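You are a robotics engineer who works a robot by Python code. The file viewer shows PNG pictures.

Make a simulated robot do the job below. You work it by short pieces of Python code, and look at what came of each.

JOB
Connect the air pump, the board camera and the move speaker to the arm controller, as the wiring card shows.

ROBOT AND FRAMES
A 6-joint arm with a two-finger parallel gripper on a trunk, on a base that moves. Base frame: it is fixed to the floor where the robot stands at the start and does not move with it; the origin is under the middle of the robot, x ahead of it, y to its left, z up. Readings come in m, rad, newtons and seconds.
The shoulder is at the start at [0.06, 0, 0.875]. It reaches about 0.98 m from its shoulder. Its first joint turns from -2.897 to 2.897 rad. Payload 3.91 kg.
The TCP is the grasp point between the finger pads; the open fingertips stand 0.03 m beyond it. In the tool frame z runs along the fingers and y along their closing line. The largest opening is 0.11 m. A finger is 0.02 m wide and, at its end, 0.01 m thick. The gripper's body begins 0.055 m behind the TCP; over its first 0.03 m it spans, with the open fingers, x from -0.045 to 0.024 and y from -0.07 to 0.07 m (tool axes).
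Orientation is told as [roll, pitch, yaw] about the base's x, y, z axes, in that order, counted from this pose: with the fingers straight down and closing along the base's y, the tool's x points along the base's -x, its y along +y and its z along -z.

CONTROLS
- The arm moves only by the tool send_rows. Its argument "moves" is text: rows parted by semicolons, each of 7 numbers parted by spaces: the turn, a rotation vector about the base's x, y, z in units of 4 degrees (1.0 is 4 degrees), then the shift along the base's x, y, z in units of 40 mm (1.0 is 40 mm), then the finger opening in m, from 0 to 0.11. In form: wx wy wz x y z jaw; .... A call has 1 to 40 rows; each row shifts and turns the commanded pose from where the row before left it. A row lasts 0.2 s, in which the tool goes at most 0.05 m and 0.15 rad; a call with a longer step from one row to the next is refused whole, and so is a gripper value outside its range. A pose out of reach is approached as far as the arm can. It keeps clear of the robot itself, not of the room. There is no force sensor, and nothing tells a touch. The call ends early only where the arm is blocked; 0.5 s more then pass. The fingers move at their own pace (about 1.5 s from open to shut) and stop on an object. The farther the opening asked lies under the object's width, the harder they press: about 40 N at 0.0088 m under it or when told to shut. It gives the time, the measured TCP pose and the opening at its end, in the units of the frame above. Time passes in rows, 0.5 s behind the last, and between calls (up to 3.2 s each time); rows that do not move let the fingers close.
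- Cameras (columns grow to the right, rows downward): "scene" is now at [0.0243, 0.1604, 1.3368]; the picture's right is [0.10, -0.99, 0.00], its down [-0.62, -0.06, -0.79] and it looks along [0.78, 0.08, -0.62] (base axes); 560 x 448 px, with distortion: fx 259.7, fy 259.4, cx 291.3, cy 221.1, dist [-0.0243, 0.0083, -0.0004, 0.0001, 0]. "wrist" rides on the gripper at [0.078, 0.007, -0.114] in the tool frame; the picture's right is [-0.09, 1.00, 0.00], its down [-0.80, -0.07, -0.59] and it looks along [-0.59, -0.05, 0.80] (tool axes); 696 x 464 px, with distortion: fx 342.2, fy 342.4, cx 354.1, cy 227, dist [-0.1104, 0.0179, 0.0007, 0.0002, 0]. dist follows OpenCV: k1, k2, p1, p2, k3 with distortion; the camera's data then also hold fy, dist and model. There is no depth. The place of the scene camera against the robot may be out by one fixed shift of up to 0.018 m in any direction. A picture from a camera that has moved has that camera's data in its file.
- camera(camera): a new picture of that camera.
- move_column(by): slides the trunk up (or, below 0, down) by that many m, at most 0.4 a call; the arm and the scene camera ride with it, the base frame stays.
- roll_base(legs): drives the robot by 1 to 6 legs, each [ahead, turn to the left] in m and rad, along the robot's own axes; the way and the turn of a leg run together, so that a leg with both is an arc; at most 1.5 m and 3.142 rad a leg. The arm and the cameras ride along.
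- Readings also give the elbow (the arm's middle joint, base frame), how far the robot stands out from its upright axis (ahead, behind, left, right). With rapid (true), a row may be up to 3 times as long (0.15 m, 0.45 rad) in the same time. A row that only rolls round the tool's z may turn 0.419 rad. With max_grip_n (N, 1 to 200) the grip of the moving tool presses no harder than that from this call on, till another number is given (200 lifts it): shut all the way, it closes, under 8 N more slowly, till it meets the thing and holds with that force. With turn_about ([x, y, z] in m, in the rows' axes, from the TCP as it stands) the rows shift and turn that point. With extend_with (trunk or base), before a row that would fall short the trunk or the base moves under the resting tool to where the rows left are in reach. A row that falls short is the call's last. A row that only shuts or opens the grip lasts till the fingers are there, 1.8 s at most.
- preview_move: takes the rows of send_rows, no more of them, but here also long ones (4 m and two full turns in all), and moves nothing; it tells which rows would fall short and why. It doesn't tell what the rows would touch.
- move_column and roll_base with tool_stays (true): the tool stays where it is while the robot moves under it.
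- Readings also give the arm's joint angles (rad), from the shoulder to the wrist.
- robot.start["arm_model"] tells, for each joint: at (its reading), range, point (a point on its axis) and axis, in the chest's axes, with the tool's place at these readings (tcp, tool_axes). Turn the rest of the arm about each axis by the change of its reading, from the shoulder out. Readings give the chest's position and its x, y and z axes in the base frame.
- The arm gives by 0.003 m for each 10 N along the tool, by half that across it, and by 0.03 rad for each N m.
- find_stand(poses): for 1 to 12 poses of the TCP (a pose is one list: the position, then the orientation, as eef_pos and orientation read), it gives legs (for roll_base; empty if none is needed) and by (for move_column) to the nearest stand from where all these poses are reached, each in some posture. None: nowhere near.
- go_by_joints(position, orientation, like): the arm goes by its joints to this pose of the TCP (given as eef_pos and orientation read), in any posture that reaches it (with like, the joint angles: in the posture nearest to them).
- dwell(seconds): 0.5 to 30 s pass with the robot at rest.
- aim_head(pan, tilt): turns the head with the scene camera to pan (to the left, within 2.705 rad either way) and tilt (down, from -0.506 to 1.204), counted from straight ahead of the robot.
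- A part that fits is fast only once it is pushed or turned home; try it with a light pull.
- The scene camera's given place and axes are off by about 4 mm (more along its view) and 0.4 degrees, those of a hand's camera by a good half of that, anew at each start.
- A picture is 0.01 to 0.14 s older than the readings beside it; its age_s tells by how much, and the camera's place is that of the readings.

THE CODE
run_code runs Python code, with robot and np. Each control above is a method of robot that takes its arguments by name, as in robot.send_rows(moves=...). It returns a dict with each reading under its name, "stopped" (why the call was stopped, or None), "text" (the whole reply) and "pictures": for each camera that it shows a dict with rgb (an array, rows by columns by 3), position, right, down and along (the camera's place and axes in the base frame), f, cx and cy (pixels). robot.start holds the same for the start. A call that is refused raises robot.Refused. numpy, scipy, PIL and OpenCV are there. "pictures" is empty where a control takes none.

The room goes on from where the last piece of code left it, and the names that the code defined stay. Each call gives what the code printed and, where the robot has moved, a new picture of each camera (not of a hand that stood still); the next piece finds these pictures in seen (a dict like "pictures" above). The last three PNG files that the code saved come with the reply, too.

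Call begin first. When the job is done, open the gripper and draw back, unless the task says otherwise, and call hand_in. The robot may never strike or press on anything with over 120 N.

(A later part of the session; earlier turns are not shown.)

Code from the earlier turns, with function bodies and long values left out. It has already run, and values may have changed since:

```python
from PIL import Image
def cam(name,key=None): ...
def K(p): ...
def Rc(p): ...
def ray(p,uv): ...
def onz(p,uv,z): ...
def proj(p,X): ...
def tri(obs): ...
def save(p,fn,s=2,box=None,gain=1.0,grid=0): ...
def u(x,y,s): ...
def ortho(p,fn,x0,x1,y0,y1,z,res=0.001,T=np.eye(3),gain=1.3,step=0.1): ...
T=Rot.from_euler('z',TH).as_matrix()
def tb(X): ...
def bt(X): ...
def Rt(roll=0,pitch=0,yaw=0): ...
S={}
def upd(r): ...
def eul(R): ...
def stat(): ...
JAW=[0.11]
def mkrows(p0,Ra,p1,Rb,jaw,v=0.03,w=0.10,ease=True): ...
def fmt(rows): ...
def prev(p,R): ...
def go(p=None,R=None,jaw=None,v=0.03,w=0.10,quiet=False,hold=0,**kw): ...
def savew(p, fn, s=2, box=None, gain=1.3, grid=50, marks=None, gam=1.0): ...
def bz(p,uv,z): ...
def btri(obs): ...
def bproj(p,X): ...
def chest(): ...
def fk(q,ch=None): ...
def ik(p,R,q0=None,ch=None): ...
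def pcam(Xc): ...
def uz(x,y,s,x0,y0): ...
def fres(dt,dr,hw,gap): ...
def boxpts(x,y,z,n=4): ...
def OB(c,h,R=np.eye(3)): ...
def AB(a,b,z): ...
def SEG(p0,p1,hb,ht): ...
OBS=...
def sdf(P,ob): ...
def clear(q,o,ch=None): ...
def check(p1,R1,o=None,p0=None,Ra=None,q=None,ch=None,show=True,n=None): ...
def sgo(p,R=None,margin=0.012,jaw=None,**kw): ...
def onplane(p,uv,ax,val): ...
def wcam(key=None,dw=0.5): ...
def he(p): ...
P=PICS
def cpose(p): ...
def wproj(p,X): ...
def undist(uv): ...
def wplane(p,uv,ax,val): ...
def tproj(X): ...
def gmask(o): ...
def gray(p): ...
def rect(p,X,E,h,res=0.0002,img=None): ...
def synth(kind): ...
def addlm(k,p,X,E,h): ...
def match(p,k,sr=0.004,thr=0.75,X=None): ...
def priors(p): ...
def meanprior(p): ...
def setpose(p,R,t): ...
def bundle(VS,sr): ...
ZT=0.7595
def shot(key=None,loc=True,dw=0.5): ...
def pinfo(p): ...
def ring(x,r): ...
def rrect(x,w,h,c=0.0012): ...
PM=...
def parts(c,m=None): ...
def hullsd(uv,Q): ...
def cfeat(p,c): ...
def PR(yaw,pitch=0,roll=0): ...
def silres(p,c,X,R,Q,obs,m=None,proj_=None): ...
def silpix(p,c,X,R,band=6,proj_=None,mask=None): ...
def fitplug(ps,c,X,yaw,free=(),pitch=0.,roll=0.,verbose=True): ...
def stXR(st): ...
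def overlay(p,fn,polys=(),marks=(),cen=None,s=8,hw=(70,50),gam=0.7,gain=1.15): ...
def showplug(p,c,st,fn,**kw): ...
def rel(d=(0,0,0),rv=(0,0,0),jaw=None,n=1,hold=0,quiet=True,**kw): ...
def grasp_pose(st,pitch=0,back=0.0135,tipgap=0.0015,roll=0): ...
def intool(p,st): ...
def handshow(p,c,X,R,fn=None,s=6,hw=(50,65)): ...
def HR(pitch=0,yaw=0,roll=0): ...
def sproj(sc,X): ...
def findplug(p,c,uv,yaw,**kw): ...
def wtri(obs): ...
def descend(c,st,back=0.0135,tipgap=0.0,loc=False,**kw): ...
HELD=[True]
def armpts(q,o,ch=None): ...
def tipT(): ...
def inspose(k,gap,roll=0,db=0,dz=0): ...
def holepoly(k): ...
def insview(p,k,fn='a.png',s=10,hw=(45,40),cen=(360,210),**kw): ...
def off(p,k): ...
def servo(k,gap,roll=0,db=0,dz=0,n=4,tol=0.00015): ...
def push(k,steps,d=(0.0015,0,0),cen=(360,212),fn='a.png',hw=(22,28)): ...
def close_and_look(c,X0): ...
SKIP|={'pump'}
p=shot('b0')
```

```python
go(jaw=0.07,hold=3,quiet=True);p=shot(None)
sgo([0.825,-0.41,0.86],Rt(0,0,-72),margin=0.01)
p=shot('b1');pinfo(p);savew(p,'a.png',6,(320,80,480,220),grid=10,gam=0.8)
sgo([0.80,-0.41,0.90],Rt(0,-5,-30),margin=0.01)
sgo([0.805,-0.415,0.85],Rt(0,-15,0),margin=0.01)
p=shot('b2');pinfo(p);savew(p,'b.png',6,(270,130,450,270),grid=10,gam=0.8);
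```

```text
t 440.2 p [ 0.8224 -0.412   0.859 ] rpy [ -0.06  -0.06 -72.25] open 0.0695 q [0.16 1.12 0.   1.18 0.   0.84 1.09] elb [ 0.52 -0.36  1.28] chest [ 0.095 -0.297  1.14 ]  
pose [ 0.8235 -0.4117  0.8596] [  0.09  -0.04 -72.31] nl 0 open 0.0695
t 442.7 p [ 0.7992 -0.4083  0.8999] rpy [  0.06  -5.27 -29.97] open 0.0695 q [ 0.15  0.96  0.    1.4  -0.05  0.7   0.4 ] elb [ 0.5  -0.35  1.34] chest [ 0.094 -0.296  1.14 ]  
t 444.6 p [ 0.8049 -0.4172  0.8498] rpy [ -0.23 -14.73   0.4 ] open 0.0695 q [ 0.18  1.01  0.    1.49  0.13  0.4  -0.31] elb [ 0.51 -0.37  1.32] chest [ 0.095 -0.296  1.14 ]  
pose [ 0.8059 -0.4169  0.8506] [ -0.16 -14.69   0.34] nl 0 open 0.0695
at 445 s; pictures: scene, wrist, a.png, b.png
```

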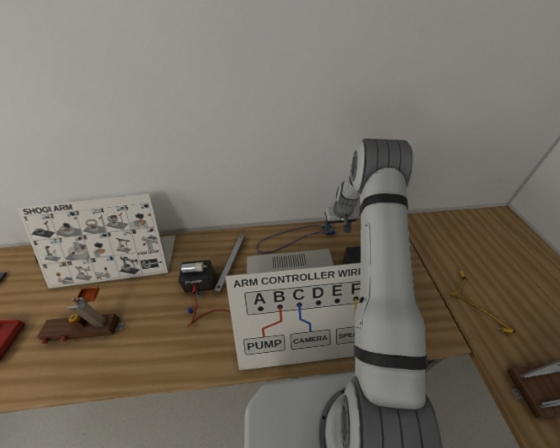

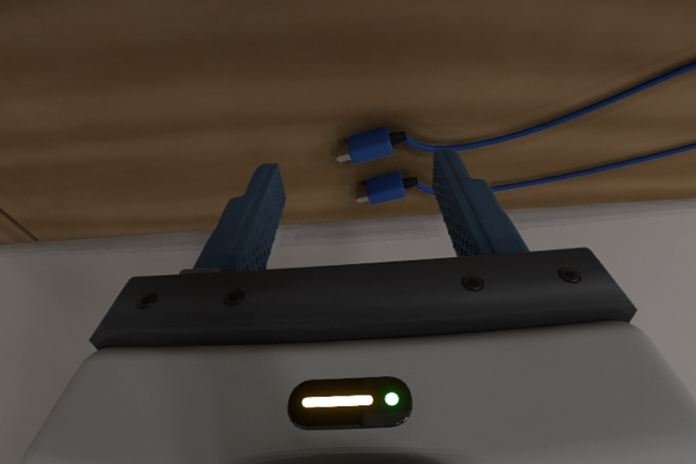

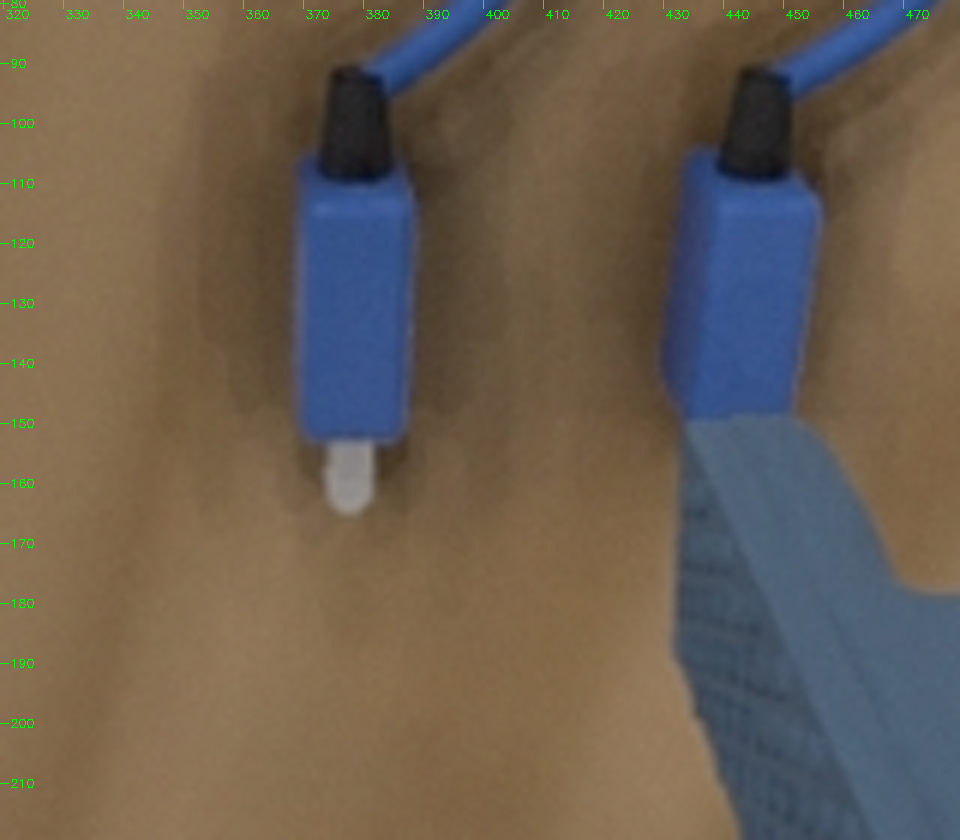

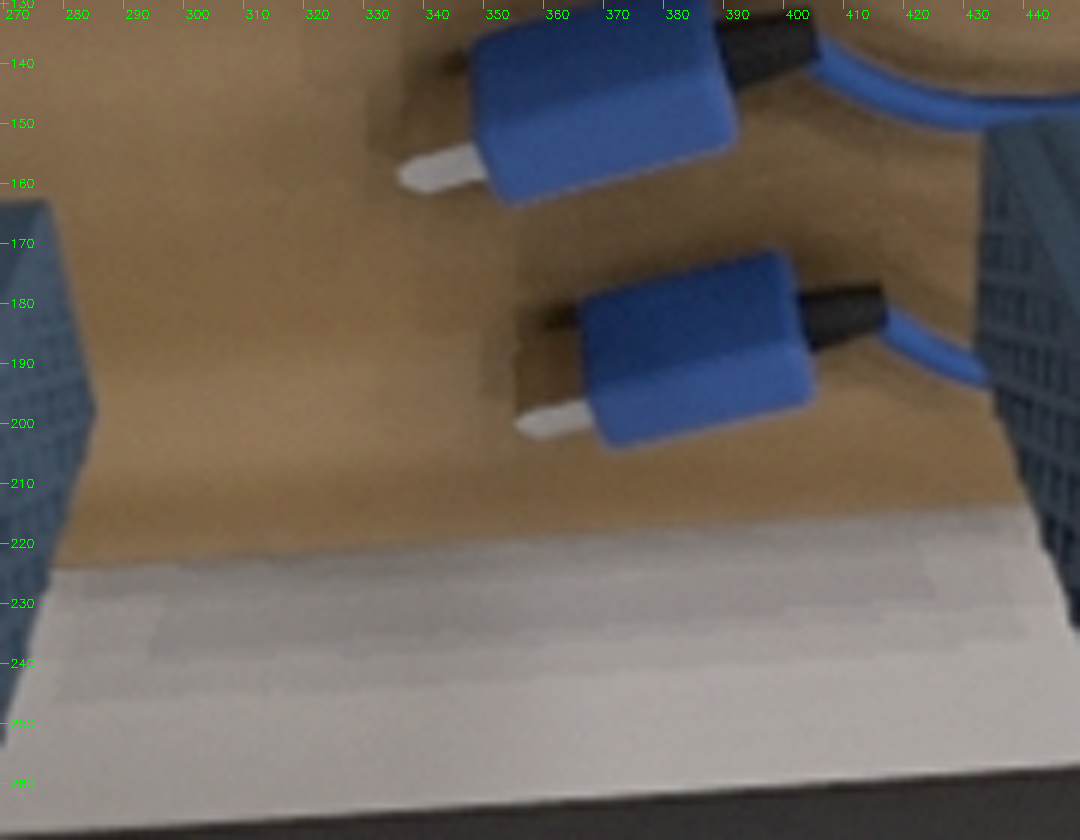

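```python
PM['b']=dict(w=.018,h=.0105,L=.025,lp=.009,lb=.0098)
b0,b1,b2=P['b0'],P['b1'],P['b2']
Xn=wplane(b1,(377.5,146),2,ZT+.009);Xf=wplane(b1,(439,145),2,ZT+.009);print(Xn,Xf)
sn=fitplug([b1,b2],'b',Xn,-75,('w','h','L','z','roll'),roll=90)
sf=fitplug([b0,b2],'b',Xf,-75,('w','h','L','z','roll'),roll=90)
Image.fromarray(np.hstack([showplug(q,'b',sn,None,s=7,hw=(50,50)) for q in(b1,b2)])).save('a.png')
print(wplane(b2,[(290,223),(430,214)],2,ZT),wplane(P['r1'],[(520,180),(560,20)],2,ZT),wplane(b0,[(465,200),(560,10)],2,ZT))
```

```text
[ 0.8396 -0.4202  0.7685] [ 0.8777 -0.4106  0.7685]
{'a': 0.83999, 'b': -0.42096, 'yaw': -76.68599, 'w': 0.01642, 'h': 0.01018, 'L': 0.02438, 'z': 0.76921, 'roll': 88.96164} rms 0.067
{'a': 0.87832, 'b': -0.41164, 'yaw': -76.17973, 'w': 0.01669, 'h': 0.00965, 'L': 0.02438, 'z': 0.76941, 'roll': 87.8362} rms 0.077
[[ 0.9187 -0.4788  0.7595]
 [ 0.9191 -0.3631  0.7595]] [[ 0.9154 -0.7081  0.7595]
 [ 0.9178 -0.585   0.7595]] [[ 0.9182 -0.4527  0.7595]
 [ 0.9165 -0.2851  0.7595]]
at 445 s; pictures: a.png
```

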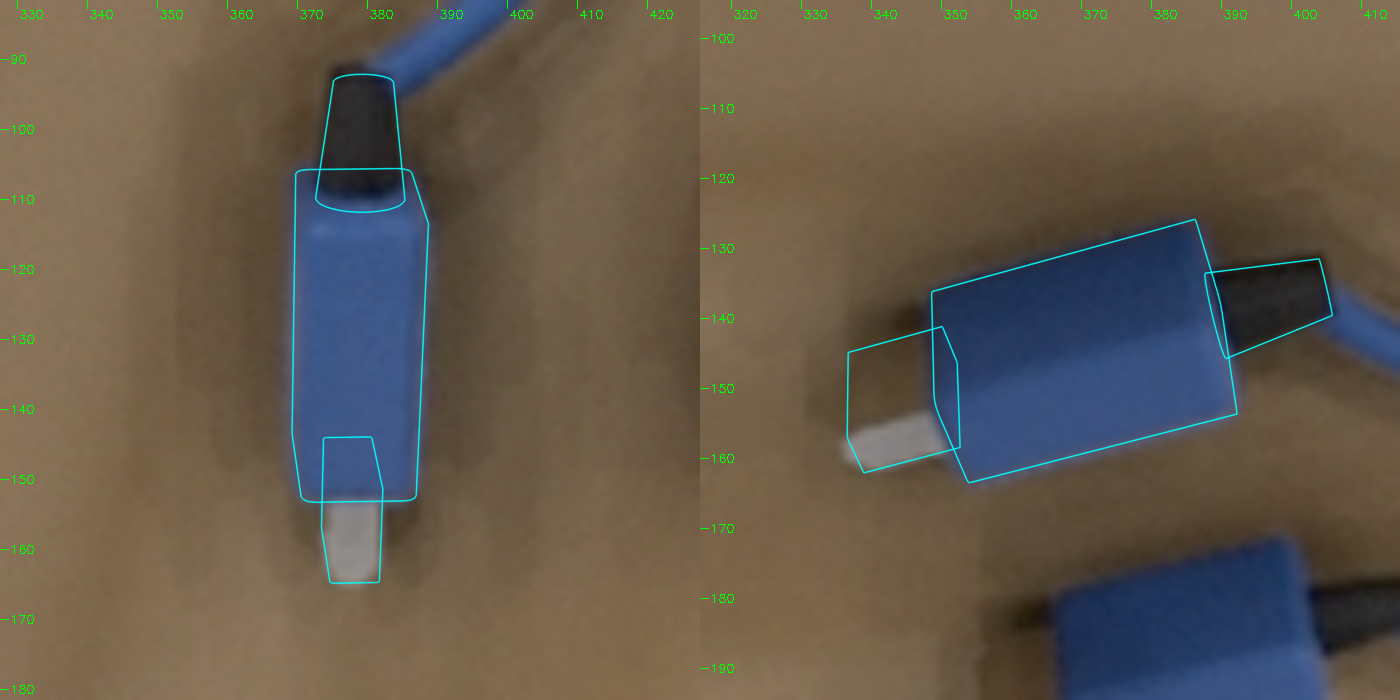

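```python
PM['b']=dict(w=.017,h=.010,L=.0245,lp=.009,lb=.0098)
OBS['wall']=AB((.919,1.2),(-2,2),(0,3))
OBS['nearplug']=OB(stXR(sn)[0]-PR(sn['yaw'])[:,0]*.012,[.022,.005,.009],PR(sn['yaw']))
def lean(yaw,phi,pitch=0): return PR(yaw,0,phi)@Rt(0,pitch,0)
ax=PR(sf['yaw'])[:,0];lat=np.cross(ax,[0,0,1])
C=np.array([sf['a'],sf['b'],ZT+.0085])-ax*.0122
for phi in(18,22,26,30):
    Rg=lean(sf['yaw'],phi);g=C+lat*.002+[0,0,.002]-Rg[:,2]*.030
    q,e=ik(g,Rg);cl=clear(q,0.024);print(phi,g,q.round(2),[(k[0]+'/'+k[1],round(v*1000)) for k,v in sorted(cl.items(),key=lambda kv:kv[1])][:6])
for phi in(35,40,45):
  for c2 in([0.825,-0.55],[0.83,-0.50]):
    Rg=lean(-85,phi);g=np.array(c2+[ZT+.012])-Rg[:,2]*.030
    q,e=ik(g,Rg);cl=clear(q,0.024);print(phi,c2,q.round(2),[(k[0]+'/'+k[1],round(v*1000)) for k,v in sorted(cl.items(),key=lambda kv:kv[1])][:6])
```

```text
18 [ 0.8645 -0.4025  0.7985] [0.17 1.21 0.   1.22 0.3  0.45 0.89] [('body/wall', -2), ('finger/nearplug', 0), ('finger/table', 3), ('finger/wall', 22), ('wrist/wall', 53), ('body/nearplug', 61)]
22 [ 0.8626 -0.403   0.7978] [0.18 1.19 0.   1.28 0.47 0.36 0.72] [('finger/nearplug', 0), ('finger/table', 2), ('body/wall', 4), ('finger/wall', 22), ('body/nearplug', 59), ('body/table', 60)]
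26 [ 0.8607 -0.4034  0.797 ] [0.19 1.18 0.   1.34 0.74 0.28 0.45] [('finger/nearplug', -1), ('finger/table', 0), ('body/wall', 11), ('finger/wall', 23), ('body/table', 54), ('body/spk', 56)]
30 [ 0.8589 -0.4039  0.796 ] [0.2  1.17 0.   1.39 1.13 0.24 0.05] [('finger/nearplug', -1), ('finger/table', -1), ('body/wall', 19), ('finger/wall', 24), ('body/spk', 46), ('body/table', 47)]
35 [0.825, -0.55] [ 0.44  1.16  0.    1.47  1.64  0.3  -0.53] [('body/camdev', -3), ('finger/table', -1), ('body/lens', 3), ('wrist/camdev', 29), ('wrist/lens', 35), ('body/spk', 38)]
35 [0.83, -0.5] [ 0.36  1.13  0.    1.53  1.87  0.27 -0.7 ] [('finger/table', -1), ('body/spk', 0), ('body/camdev', 11), ('body/lens', 29), ('wrist/spk', 33), ('body/table', 39)]
40 [0.825, -0.55] [ 0.46  1.16  0.    1.51  1.95  0.38 -0.86] [('body/camdev', -9), ('finger/table', -3), ('body/lens', -1), ('wrist/camdev', 17), ('wrist/lens', 22), ('body/table', 30)]
40 [0.83, -0.5] [ 0.38  1.14  0.    1.57  2.17  0.37 -1.01] [('body/spk', -9), ('finger/table', -3), ('body/camdev', 9), ('wrist/spk', 20), ('body/lens', 27), ('body/table', 30)]
45 [0.825, -0.55] [ 0.47  1.18  0.    1.54  2.15  0.47 -1.06] [('body/camdev', -20), ('finger/table', -4), ('wrist/camdev', 5), ('wrist/lens', 8), ('body/lens', 11), ('cam/spk', 19)]
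45 [0.83, -0.5] [ 0.39  1.16  0.    1.6   2.33  0.48 -1.18] [('body/spk', -10), ('finger/table', -4), ('wrist/spk', 8), ('body/camdev', 9), ('body/table', 20), ('cam/spk', 24)]
at 445 s; pictures: none, as the robot has not moved
```

```python
del OBS['nearplug']
ax=PR(sn['yaw'])[:,0];lat=np.cross(ax,[0,0,1])
C=np.array([sn['a'],sn['b'],ZT])-ax*.0122
Rg=lean(sn['yaw'],10);g=C+lat*.003+[0,0,.0110]-Rg[:,2]*.030
sgo([0.80,-0.41,0.88],Rt(0,0,-30),margin=0.01)
go(jaw=0.03,hold=4,quiet=True)
sgo(g+[0,0,0.05],Rg,margin=0.01,w=0.07)
p=shot(None,False)
sgo(g+[0,0,0.015],Rg,margin=0.01,v=0.01)
p=shot('b3',False);pinfo(p);print(g)
sn2=fitplug([p],'b',stXR(sn)[0]*[1,1,0]+[0,0,ZT+.0095],sn['yaw'],roll=90);showplug(p,'b',sn2,'a.png',s=6,hw=(90,70));
```

```text
t 446.8 p [ 0.7982 -0.4106  0.8787] rpy [ -0.17   0.17 -30.19] open 0.0695 q [ 0.16  1.03  0.    1.31 -0.    0.81  0.36] elb [ 0.51 -0.36  1.31] chest [ 0.095 -0.297  1.14 ]  
t 451.6 p [ 0.8296 -0.4109  0.8504] rpy [ 10.31  -0.17 -76.78] open 0.0298 q [0.17 1.08 0.   1.31 0.13 0.59 1.05] elb [ 0.52 -0.36  1.29] chest [ 0.094 -0.297  1.14 ]  
t 453.6 p [ 0.8282 -0.4108  0.8166] rpy [  9.8   0.  -76.6] open 0.0298 q [0.17 1.14 0.   1.28 0.13 0.57 1.04] elb [ 0.52 -0.37  1.27] chest [ 0.094 -0.297  1.14 ]  
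pose [ 0.829  -0.4104  0.8161] [  9.82   0.09 -76.65] nl 0 open 0.0298
[ 0.8292 -0.411   0.8   ]
{'a': 0.84006, 'b': -0.42056, 'yaw': -76.31444} rms 0.096
at 454 s; pictures: scene, wrist, a.png
```

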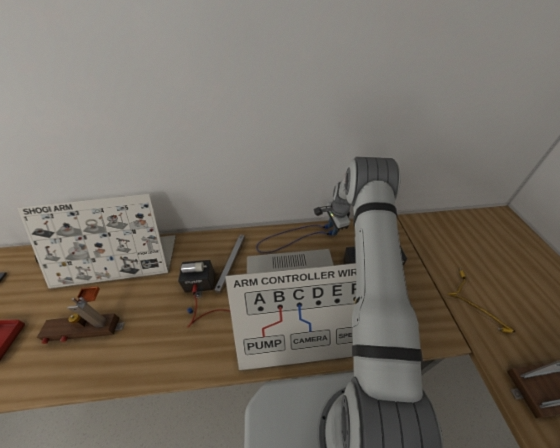

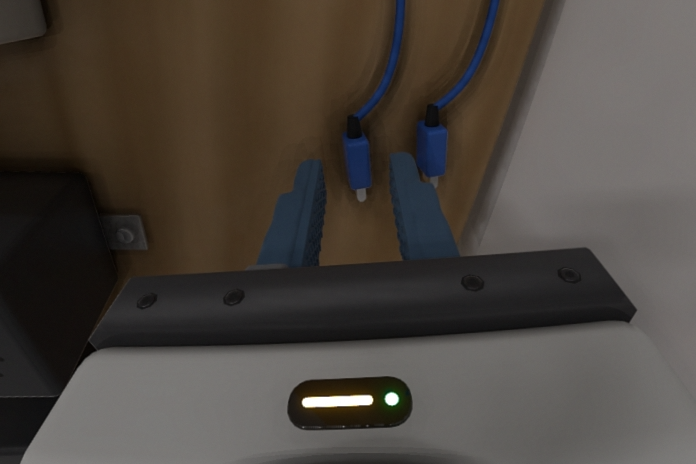

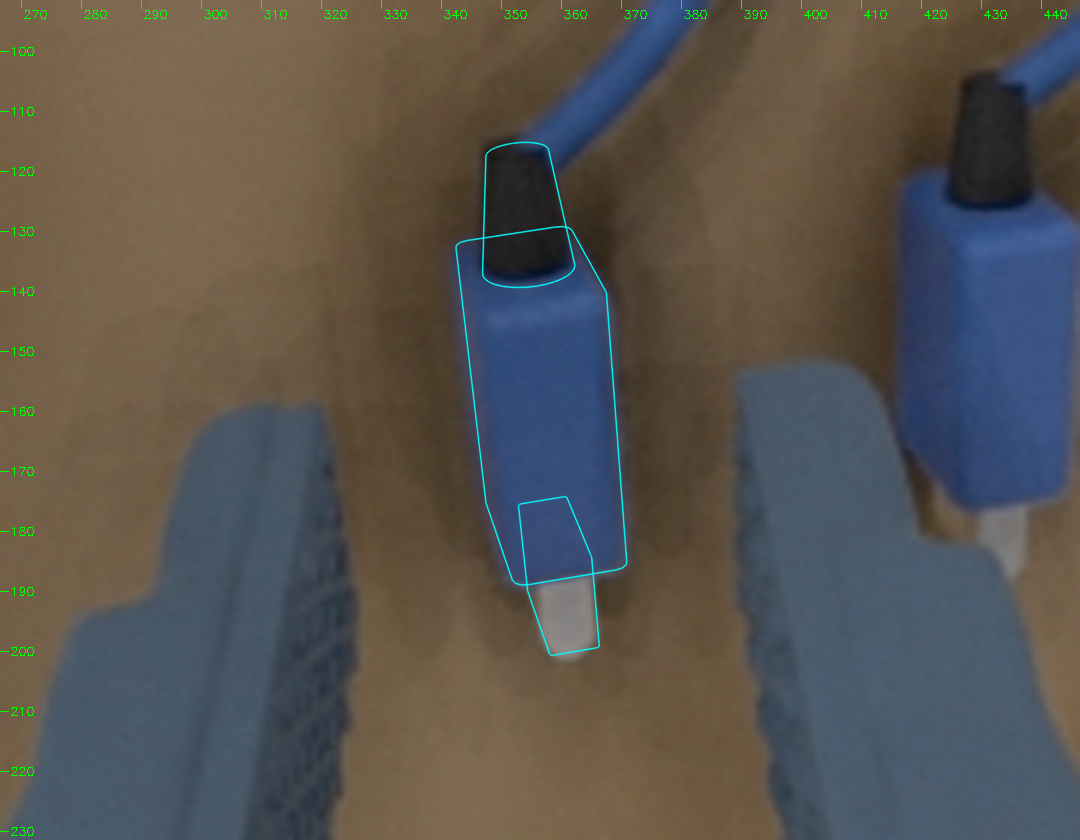

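```python
go(g,Rg,v=0.006,quiet=True);q0=shot(None,False);pinfo(q0)
rel(lat*0.0055,n=2);q1=shot(None,False)
rel(lat*0.008+[0,0,0.003],n=3);q2=shot(None,False)
rel(lat*0.008+[0,0,-0.001],n=3);q3=shot(None,False);pinfo(q3)
Image.fromarray(np.hstack([overlay(q,None,cen=(360,180),s=4,hw=(55,80)) for q in(q0,q1,q2,q3)])).save('a.png')
```

```text
pose [ 0.8296 -0.4107  0.7999] [  9.95  -0.28 -76.72] nl 0 open 0.0298
pose [ 0.8082 -0.4164  0.8017] [  9.96  -0.25 -76.7 ] nl 0 open 0.0298
at 460 s; pictures: scene, wrist, a.png
```

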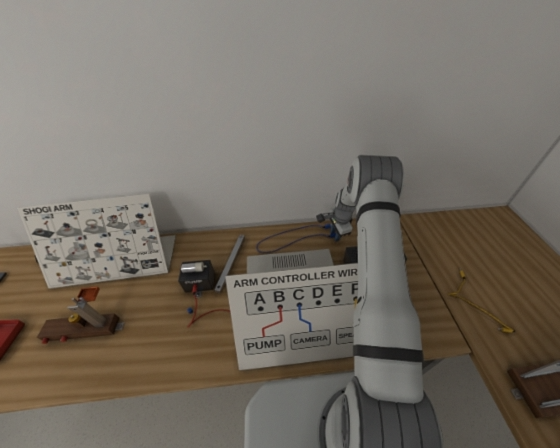

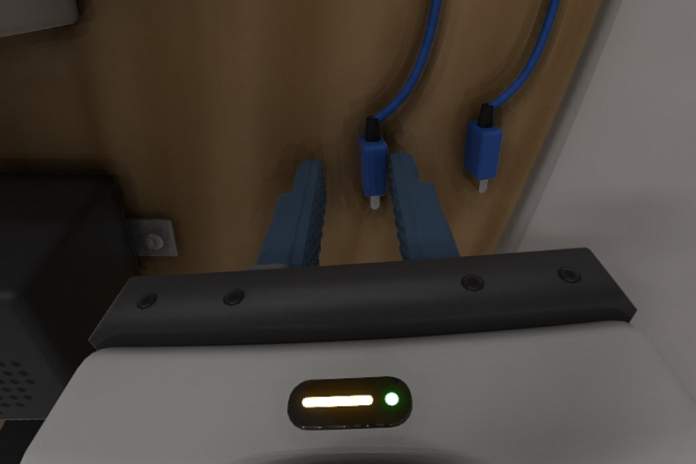

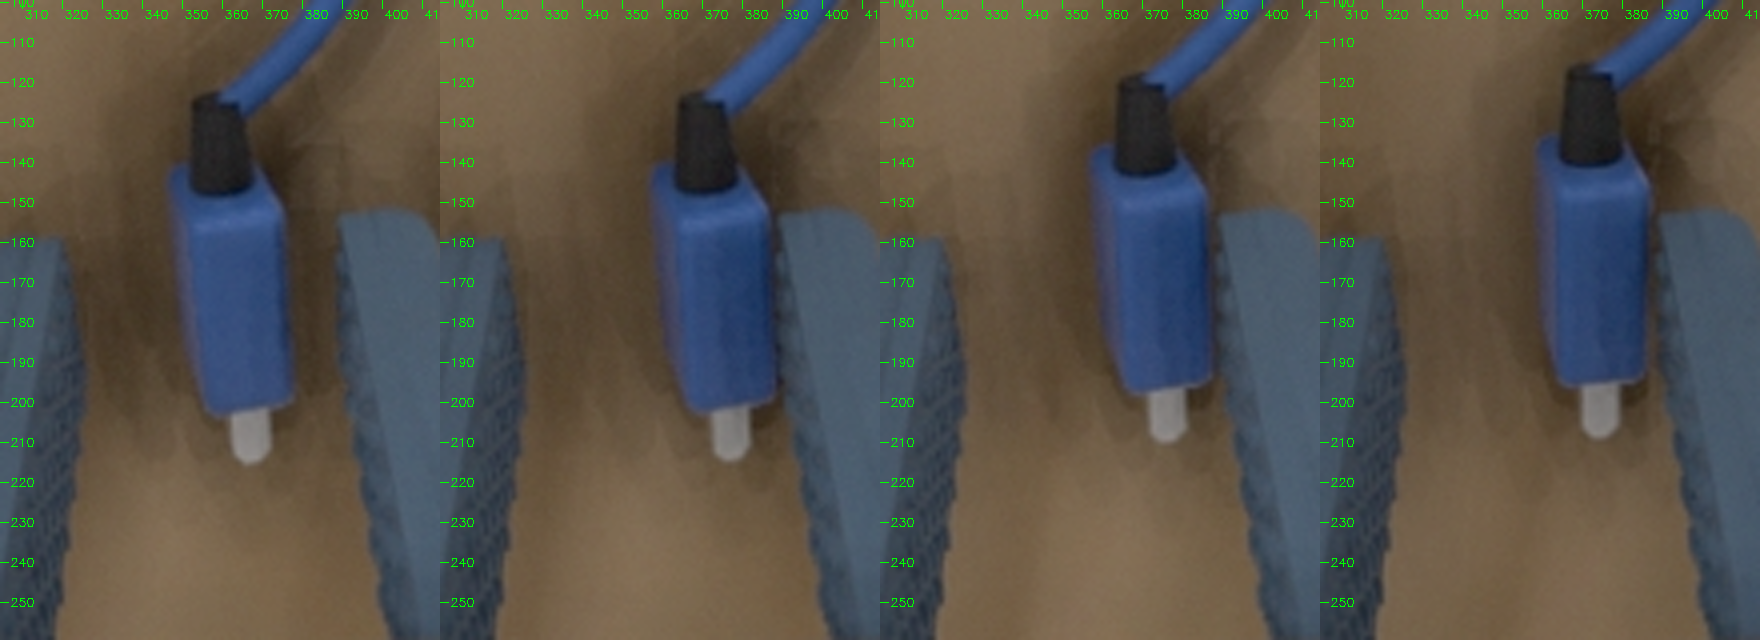

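```python
rel(-lat*0.006+[0,0,0.01],n=3)
p=shot(None,False)
st=fitplug([p],'b',wplane(p,tproj([-.009,0.002,.04])[0],2,ZT+.009),-80,roll=90)
X,R=stXR(st);Rg=Rt(0,0,st['yaw']);g=X-R[:,0]*.0125;g[2]=0.7905+0.011
sgo(g+[0,0,.01],Rg,v=0.006,w=0.05,margin=0.005)
p=shot(None,False);st=fitplug([p],'b',stXR(st)[0],st['yaw'],roll=90);showplug(p,'b',st,'a.png',s=6,hw=(70,60))
X,R=stXR(st);Rg=Rt(0,0,st['yaw']);g=X-R[:,0]*.0125;g[2]=0.7905+0.011;print(g)
for c2 in([0.775,-0.72],[0.76,-0.73]):
  for phi in(0,46):
    Rg_=lean(-85,phi);g_=np.array(c2+[ZT+.012])-Rg_[:,2]*.030
    q,e=ik(g_,Rg_);cl=clear(q,0.012);print(phi,c2,round(e,4),q.round(2),[(k[0]+'/'+k[1],round(v*1000)) for k,v in sorted(cl.items(),key=lambda kv:kv[1])][:6])
```

```text
{'a': 0.82367, 'b': -0.4241, 'yaw': -79.61901} rms 0.115
t 463.3 p [ 0.8216 -0.4117  0.8094] rpy [ -0.11  -0.11 -79.7 ] open 0.0298 q [ 0.16  1.2   0.    1.14 -0.    0.79  1.23] elb [ 0.54 -0.36  1.25] chest [ 0.095 -0.296  1.14 ]  
{'a': 0.82348, 'b': -0.42317, 'yaw': -79.2561} rms 0.168
[ 0.8212 -0.4109  0.8015]
0 [0.775, -0.72] 0.0 [0.58 1.49 0.   0.54 0.   1.12 0.89] [('finger/table', 12), ('upper/card', 62), ('fore2/card', 65), ('body/wall', 71), ('body/camdev', 74), ('cam/camdev', 82)]
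46 [0.775, -0.72] 0.0 [ 0.75  1.27  0.    1.29  1.59  0.57 -0.7 ] [('finger/table', 0), ('cam/lens', 12), ('cam/camdev', 14), ('body/table', 19), ('wrist/camdev', 69), ('body/camdev', 73)]
0 [0.76, -0.73] 0.0 [0.61 1.45 0.   0.62 0.   1.07 0.86] [('finger/table', 12), ('cam/camdev', 74), ('cam/lens', 78), ('upper/card', 79), ('fore2/card', 83), ('body/camdev', 83)]
46 [0.76, -0.73] 0.0 [ 0.78  1.26  0.    1.3   1.58  0.59 -0.72] [('finger/table', 0), ('cam/camdev', 14), ('body/table', 19), ('cam/lens', 22), ('wrist/camdev', 78), ('wrist/table', 81)]
at 464 s; pictures: scene, wrist, a.png
```

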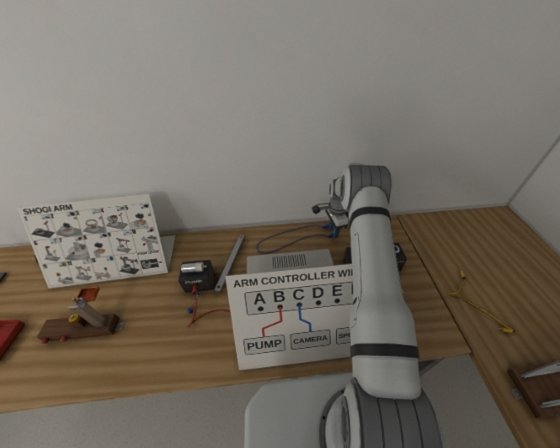

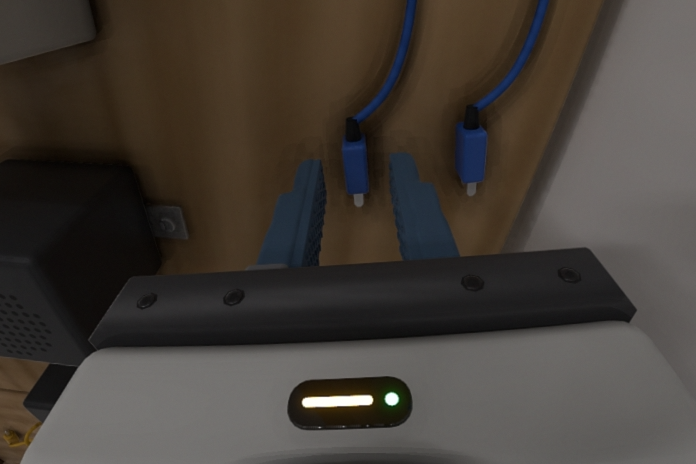

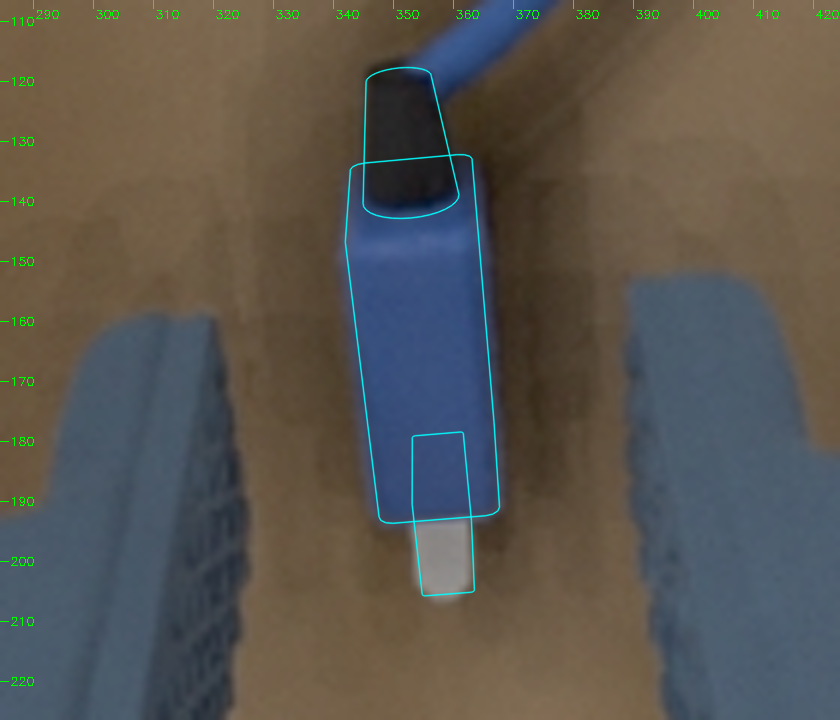

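```python
go(g,Rg,v=0.005,quiet=True);p=shot(None,False);pinfo(p)
rel(jaw=0.0,hold=1);q0=shot(None,False);pinfo(q0)
rel((0,0,0.03),n=4)
sgo([0.80,-0.55,0.84],Rt(0,0,-88),v=0.015)
sgo([0.76,-0.70,0.86],lean(-90,12),v=0.015)
q1=shot(None,False)
Rg=lean(-90,46);F=np.array([0.76,-0.742,ZT+.035])
sgo(F-Rg[:,2]*.03,Rg,v=0.008,w=0.04)
q2=shot('b4',False);pinfo(q2)
Image.fromarray(np.hstack([overlay(q,None,cen=(360,170),s=4,hw=(55,80)) for q in(q0,q1,q2)])).save('a.png')
```

```text
pose [ 0.8209 -0.4112  0.8018] [  0.16   0.34 -79.17] nl 0 open 0.0298
pose [ 0.8219 -0.4112  0.8026] [  0.14   0.32 -79.14] nl 0 open 0.0098
t 470.3 p [ 0.8009 -0.5489  0.8387] rpy [ -0.23  -0.17 -87.78] open 0.0098 q [ 0.36  1.2   0.    1.07 -0.    0.88  1.16] elb [ 0.51 -0.44  1.25] chest [ 0.095 -0.296  1.14 ]  
t 473.2 p [ 0.7609 -0.7013  0.8585] rpy [ 12.38  -0.17 -90.13] open 0.0098 q [0.61 1.16 0.   1.1  0.19 0.71 0.82] elb [ 0.46 -0.52  1.26] chest [ 0.095 -0.297  1.14 ]  
t 477.1 p [ 0.7364 -0.7421  0.8168] rpy [ 45.78   0.11 -90.01] open 0.0098 q [ 0.78  1.2   0.    1.35  1.63  0.54 -0.69] elb [ 0.43 -0.57  1.25] chest [ 0.094 -0.297  1.14 ]  
pose [ 0.7373 -0.7415  0.8172] [ 45.76   0.18 -90.03] nl 0 open 0.0098
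at 478 s; pictures: scene, wrist, a.png
```

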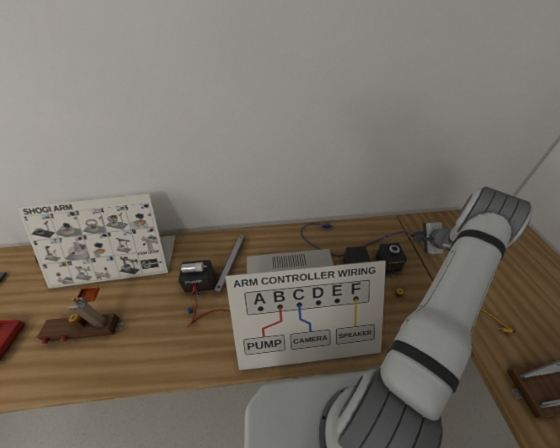

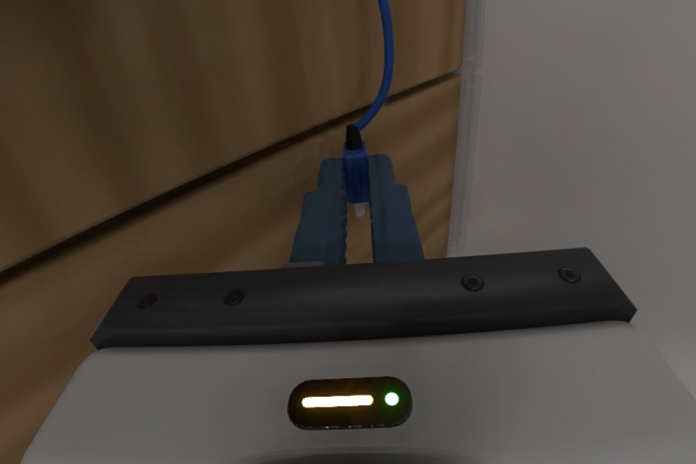

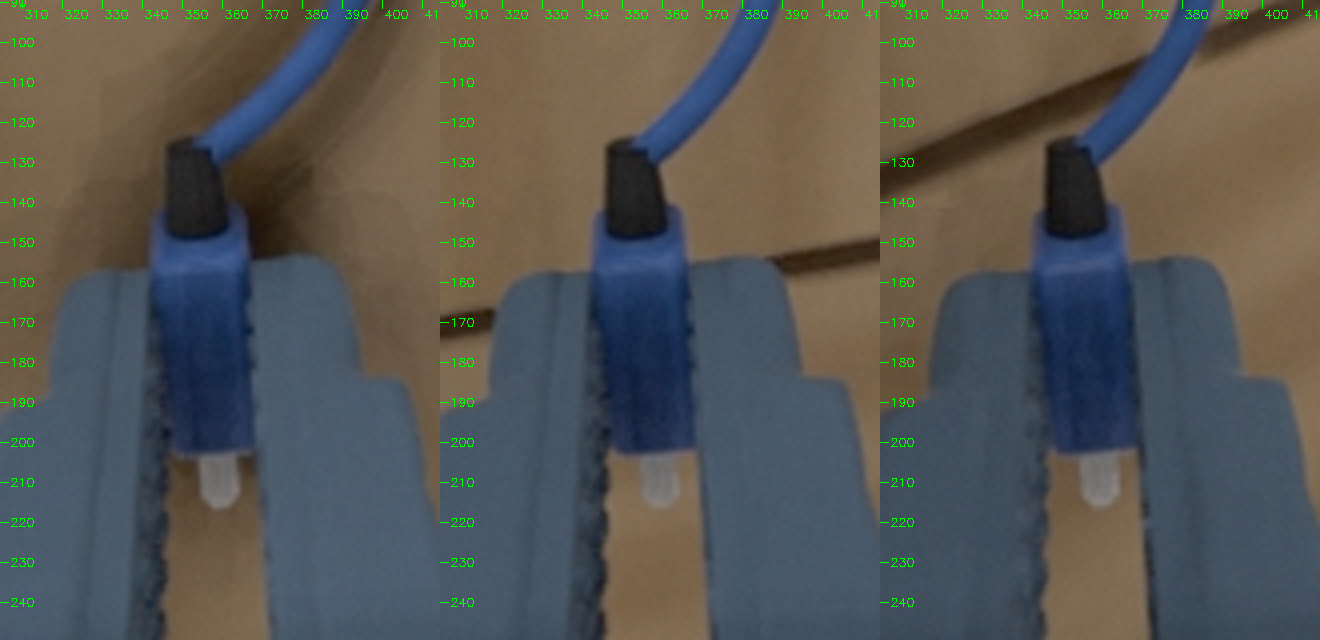

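```python
F=np.array([0.76,-0.742,ZT+.0135])
go(F-Rg[:,2]*.03+[0,0,.004],Rg,v=0.006,quiet=True);q0=shot(None,False)
go(F-Rg[:,2]*.03,Rg,v=0.003,quiet=True);q0=shot(None,False);pinfo(q0);print(q0['gt']+q0['gR'][:,2]*.03)
rel((0,0,0.0012),jaw=0.014,hold=2);q1=shot(None,False)
rows=[[0,0,0]+list(bt([0,0,0.0015])/0.04)+[0.014+0.004*(i+1)] for i in range(8)];JAW[0]=rows[-1][-1]
upd(robot.send_rows(moves=fmt(rows)));q2=shot(None,False);pinfo(q2)
Image.fromarray(np.hstack([overlay(q,None,cen=(350,170),s=4,hw=(70,80)) for q in(q0,q1,q2)])).save('a.png')
```

```text
pose [ 0.7385 -0.7418  0.7935] [ 45.66  -0.25 -90.01] nl 0 open 0.0098
[ 0.7599 -0.7419  0.7726]
pose [ 0.7394 -0.7413  0.8059] [ 45.76  -0.26 -90.03] nl 0 open 0.0456
at 484 s; pictures: scene, wrist, a.png
```

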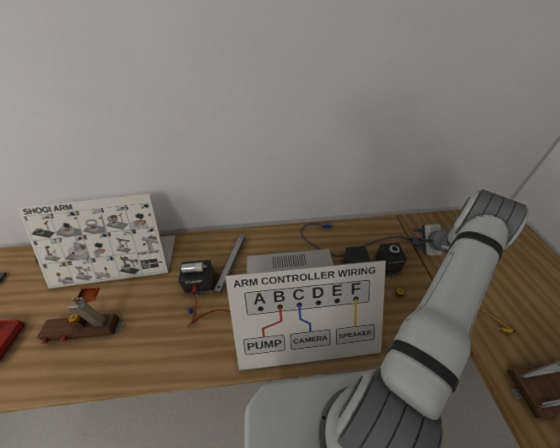

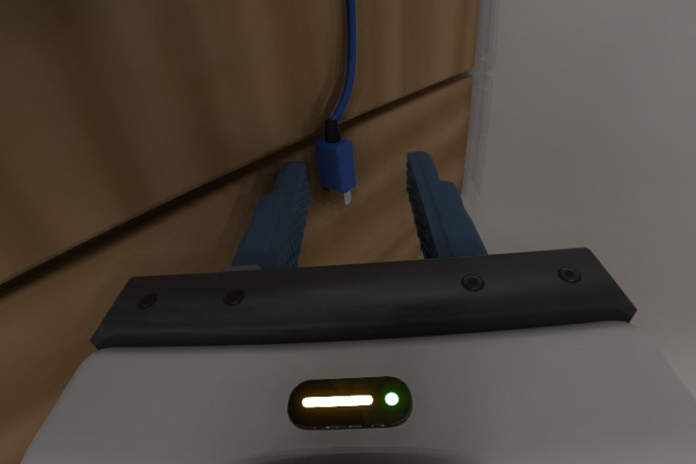

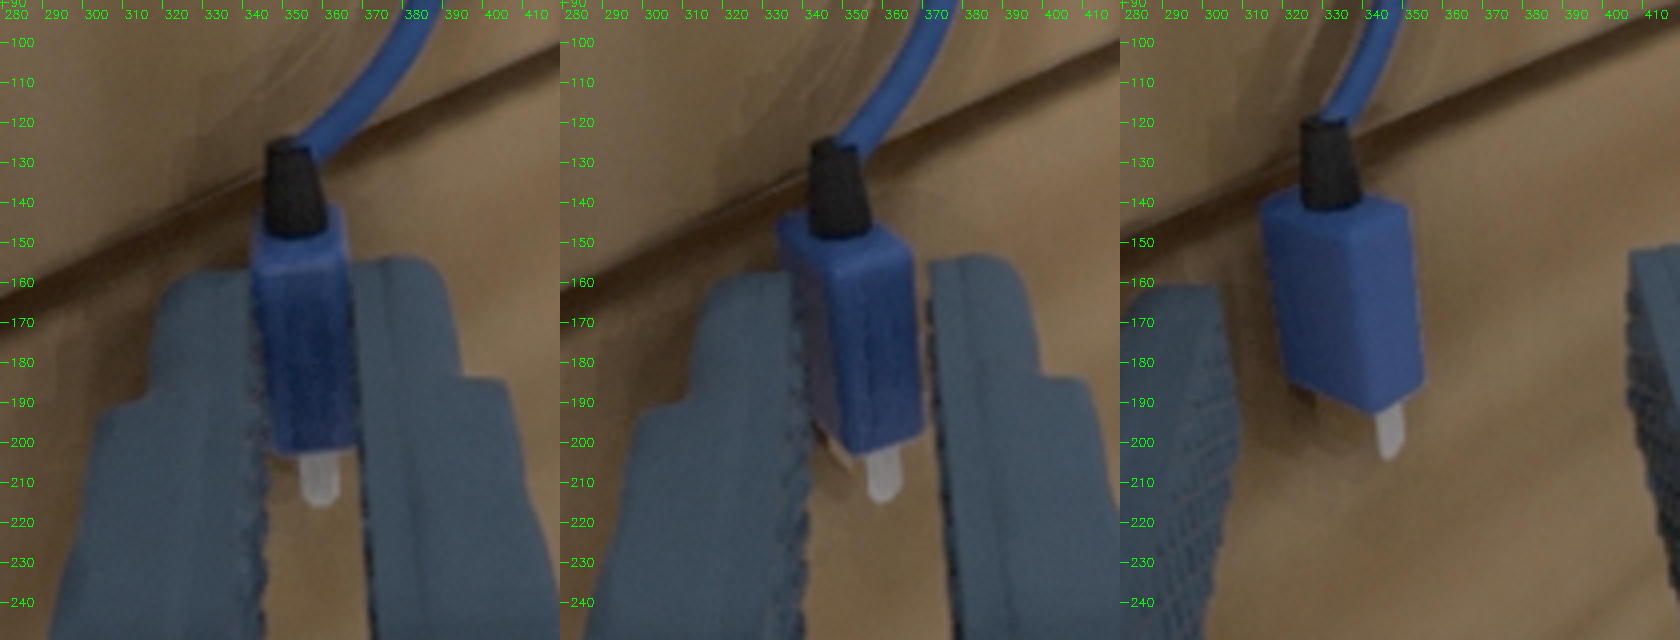

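```python
F=S['p']+S['R'][:,2]*.03
Rg=lean(-90,30);sgo(F+[0,0,.05]-Rg[:,2]*.03,Rg,v=0.01,w=0.05,margin=0.005)
sgo([0.74,-0.70,0.90],lean(-90,5),v=0.015,w=0.05)
p=shot('b5',False);savew(p,'a.png',2)
sgo([0.72,-0.55,1.08],Rt(0,10,0),w=0.1)
p=shot('b6',False);ortho_p=p
def bortho(p,fn,a0,a1,b0,b1,z=ZT+.003,res=0.0006,step=0.05):
    q=dict(p);R,t=cpose(p);Rb=T@R;q.update(position=bt(t),right=Rb[:,0],down=Rb[:,1],along=Rb[:,2]);return ortho(q,fn,a0,a1,b0,b1,z,res,T,1.4,step)
bortho(p,'b.png',0.6,0.93,-0.9,-0.15);
```

```text
t 485.9 p [ 0.7461 -0.7448  0.862 ] rpy [ 30.02  -0.11 -90.01] open 0.0456 q [0.73 1.12 0.   1.25 0.79 0.49 0.18] elb [ 0.43 -0.55  1.28] chest [ 0.095 -0.297  1.14 ]  
t 488.1 p [ 0.7375 -0.6984  0.8981] rpy [  5.21   0.   -90.13] open 0.0456 q [0.6  1.09 0.   1.12 0.07 0.86 0.91] elb [ 0.46 -0.51  1.29] chest [ 0.095 -0.297  1.14 ]  
t 492.5 p [ 0.7208 -0.5507  1.08  ] rpy [-0.23 10.14 -0.06] open 0.0456 q [ 0.38  0.76  0.    1.25 -0.07  1.29 -0.37] elb [ 0.43 -0.42  1.41] chest [ 0.094 -0.296  1.14 ]
at 493 s; pictures: scene, wrist, a.png, b.png
```

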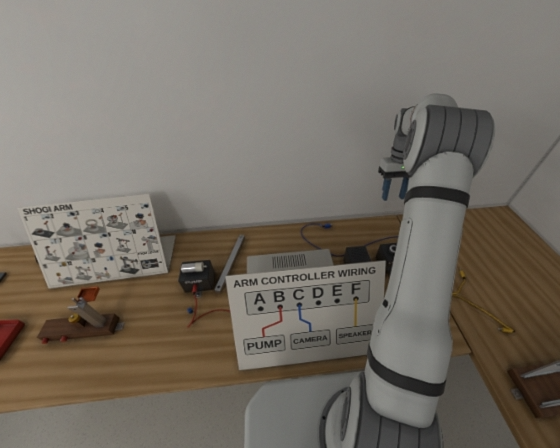

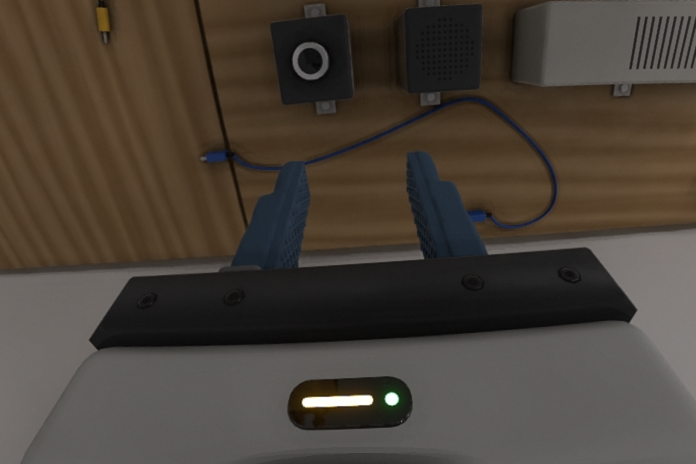

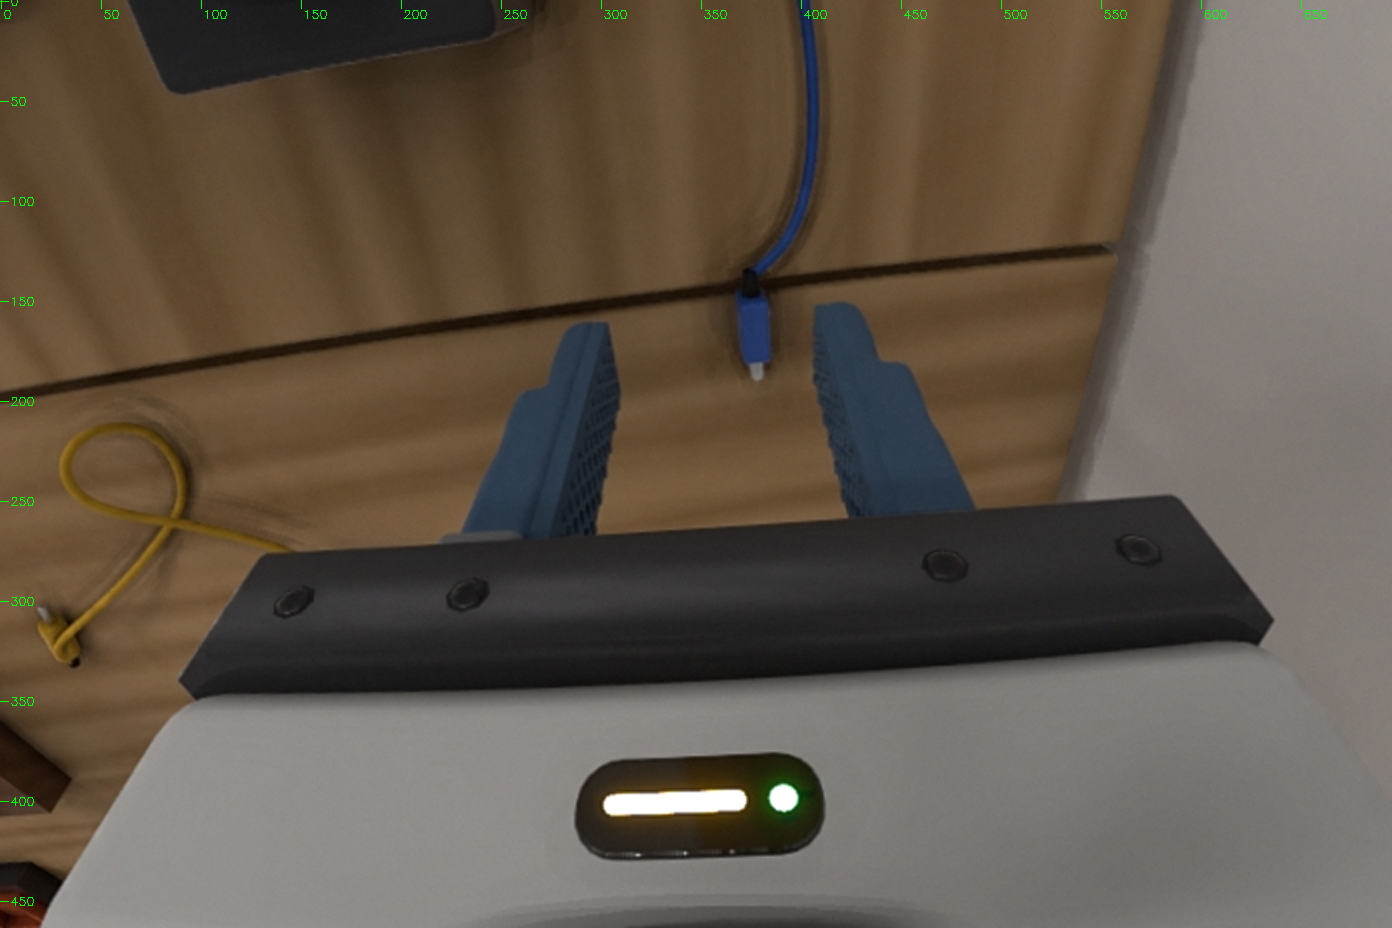

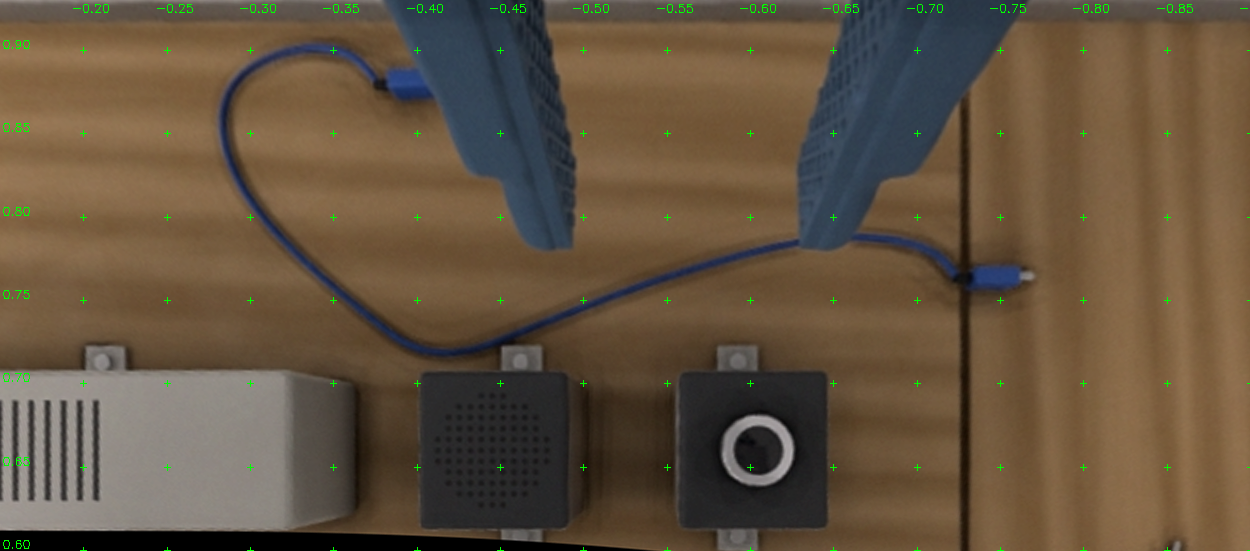

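```python
st=fitplug([P['b5']],'b',wplane(P['b5'],(378,176),2,ZT+.009),-90,roll=90)
X,R=stXR(st);Rg=Rt(0,0,st['yaw']);g=X-R[:,0]*.0125;g[2]=0.7905+0.0122
go(jaw=0.03,hold=2,quiet=True)
sgo([0.74,-0.70,0.92],Rt(0,0,-80))
sgo(g+[0,0,.02],Rg,v=0.015)
p=shot(None,False);st=fitplug([p],'b',stXR(st)[0],st['yaw'],roll=90);a1=showplug(p,'b',st,None,s=5,hw=(55,65))
X,R=stXR(st);Rg=Rt(0,0,st['yaw']);g=X-R[:,0]*.0125;g[2]=0.7905+0.0122
go(g,Rg,v=0.005,quiet=True);p=shot(None,False);pinfo(p)
rel(jaw=0.0,hold=1);q0=shot(None,False);pinfo(q0)
Image.fromarray(np.hstack([a1,overlay(q0,None,cen=(360,175),s=5,hw=(55,65))])).save('a.png')
```

```text
{'a': 0.76226, 'b': -0.75372, 'yaw': -89.90667} rms 0.072
t 497.6 p [ 0.739  -0.7001  0.9216] rpy [  0.06   0.   -79.98] open 0.0305 q [0.59 1.11 0.   1.   0.   1.03 0.79] elb [ 0.46 -0.51  1.28] chest [ 0.094 -0.297  1.14 ]  
t 499.8 p [ 0.7625 -0.7416  0.8205] rpy [ -0.17  -0.29 -89.5 ] open 0.0305 q [ 0.61  1.46  0.    0.53 -0.    1.14  0.93] elb [ 0.48 -0.53  1.14] chest [ 0.095 -0.297  1.14 ]  
{'a': 0.76272, 'b': -0.75384, 'yaw': -89.57913} rms 0.126
pose [ 0.7627 -0.7403  0.8028] [ -0.2    0.41 -89.92] nl 0 open 0.0305
pose [ 0.763  -0.7404  0.8029] [ -0.19   0.4  -89.92] nl 0 open 0.0098
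at 504 s; pictures: scene, wrist, a.png
```

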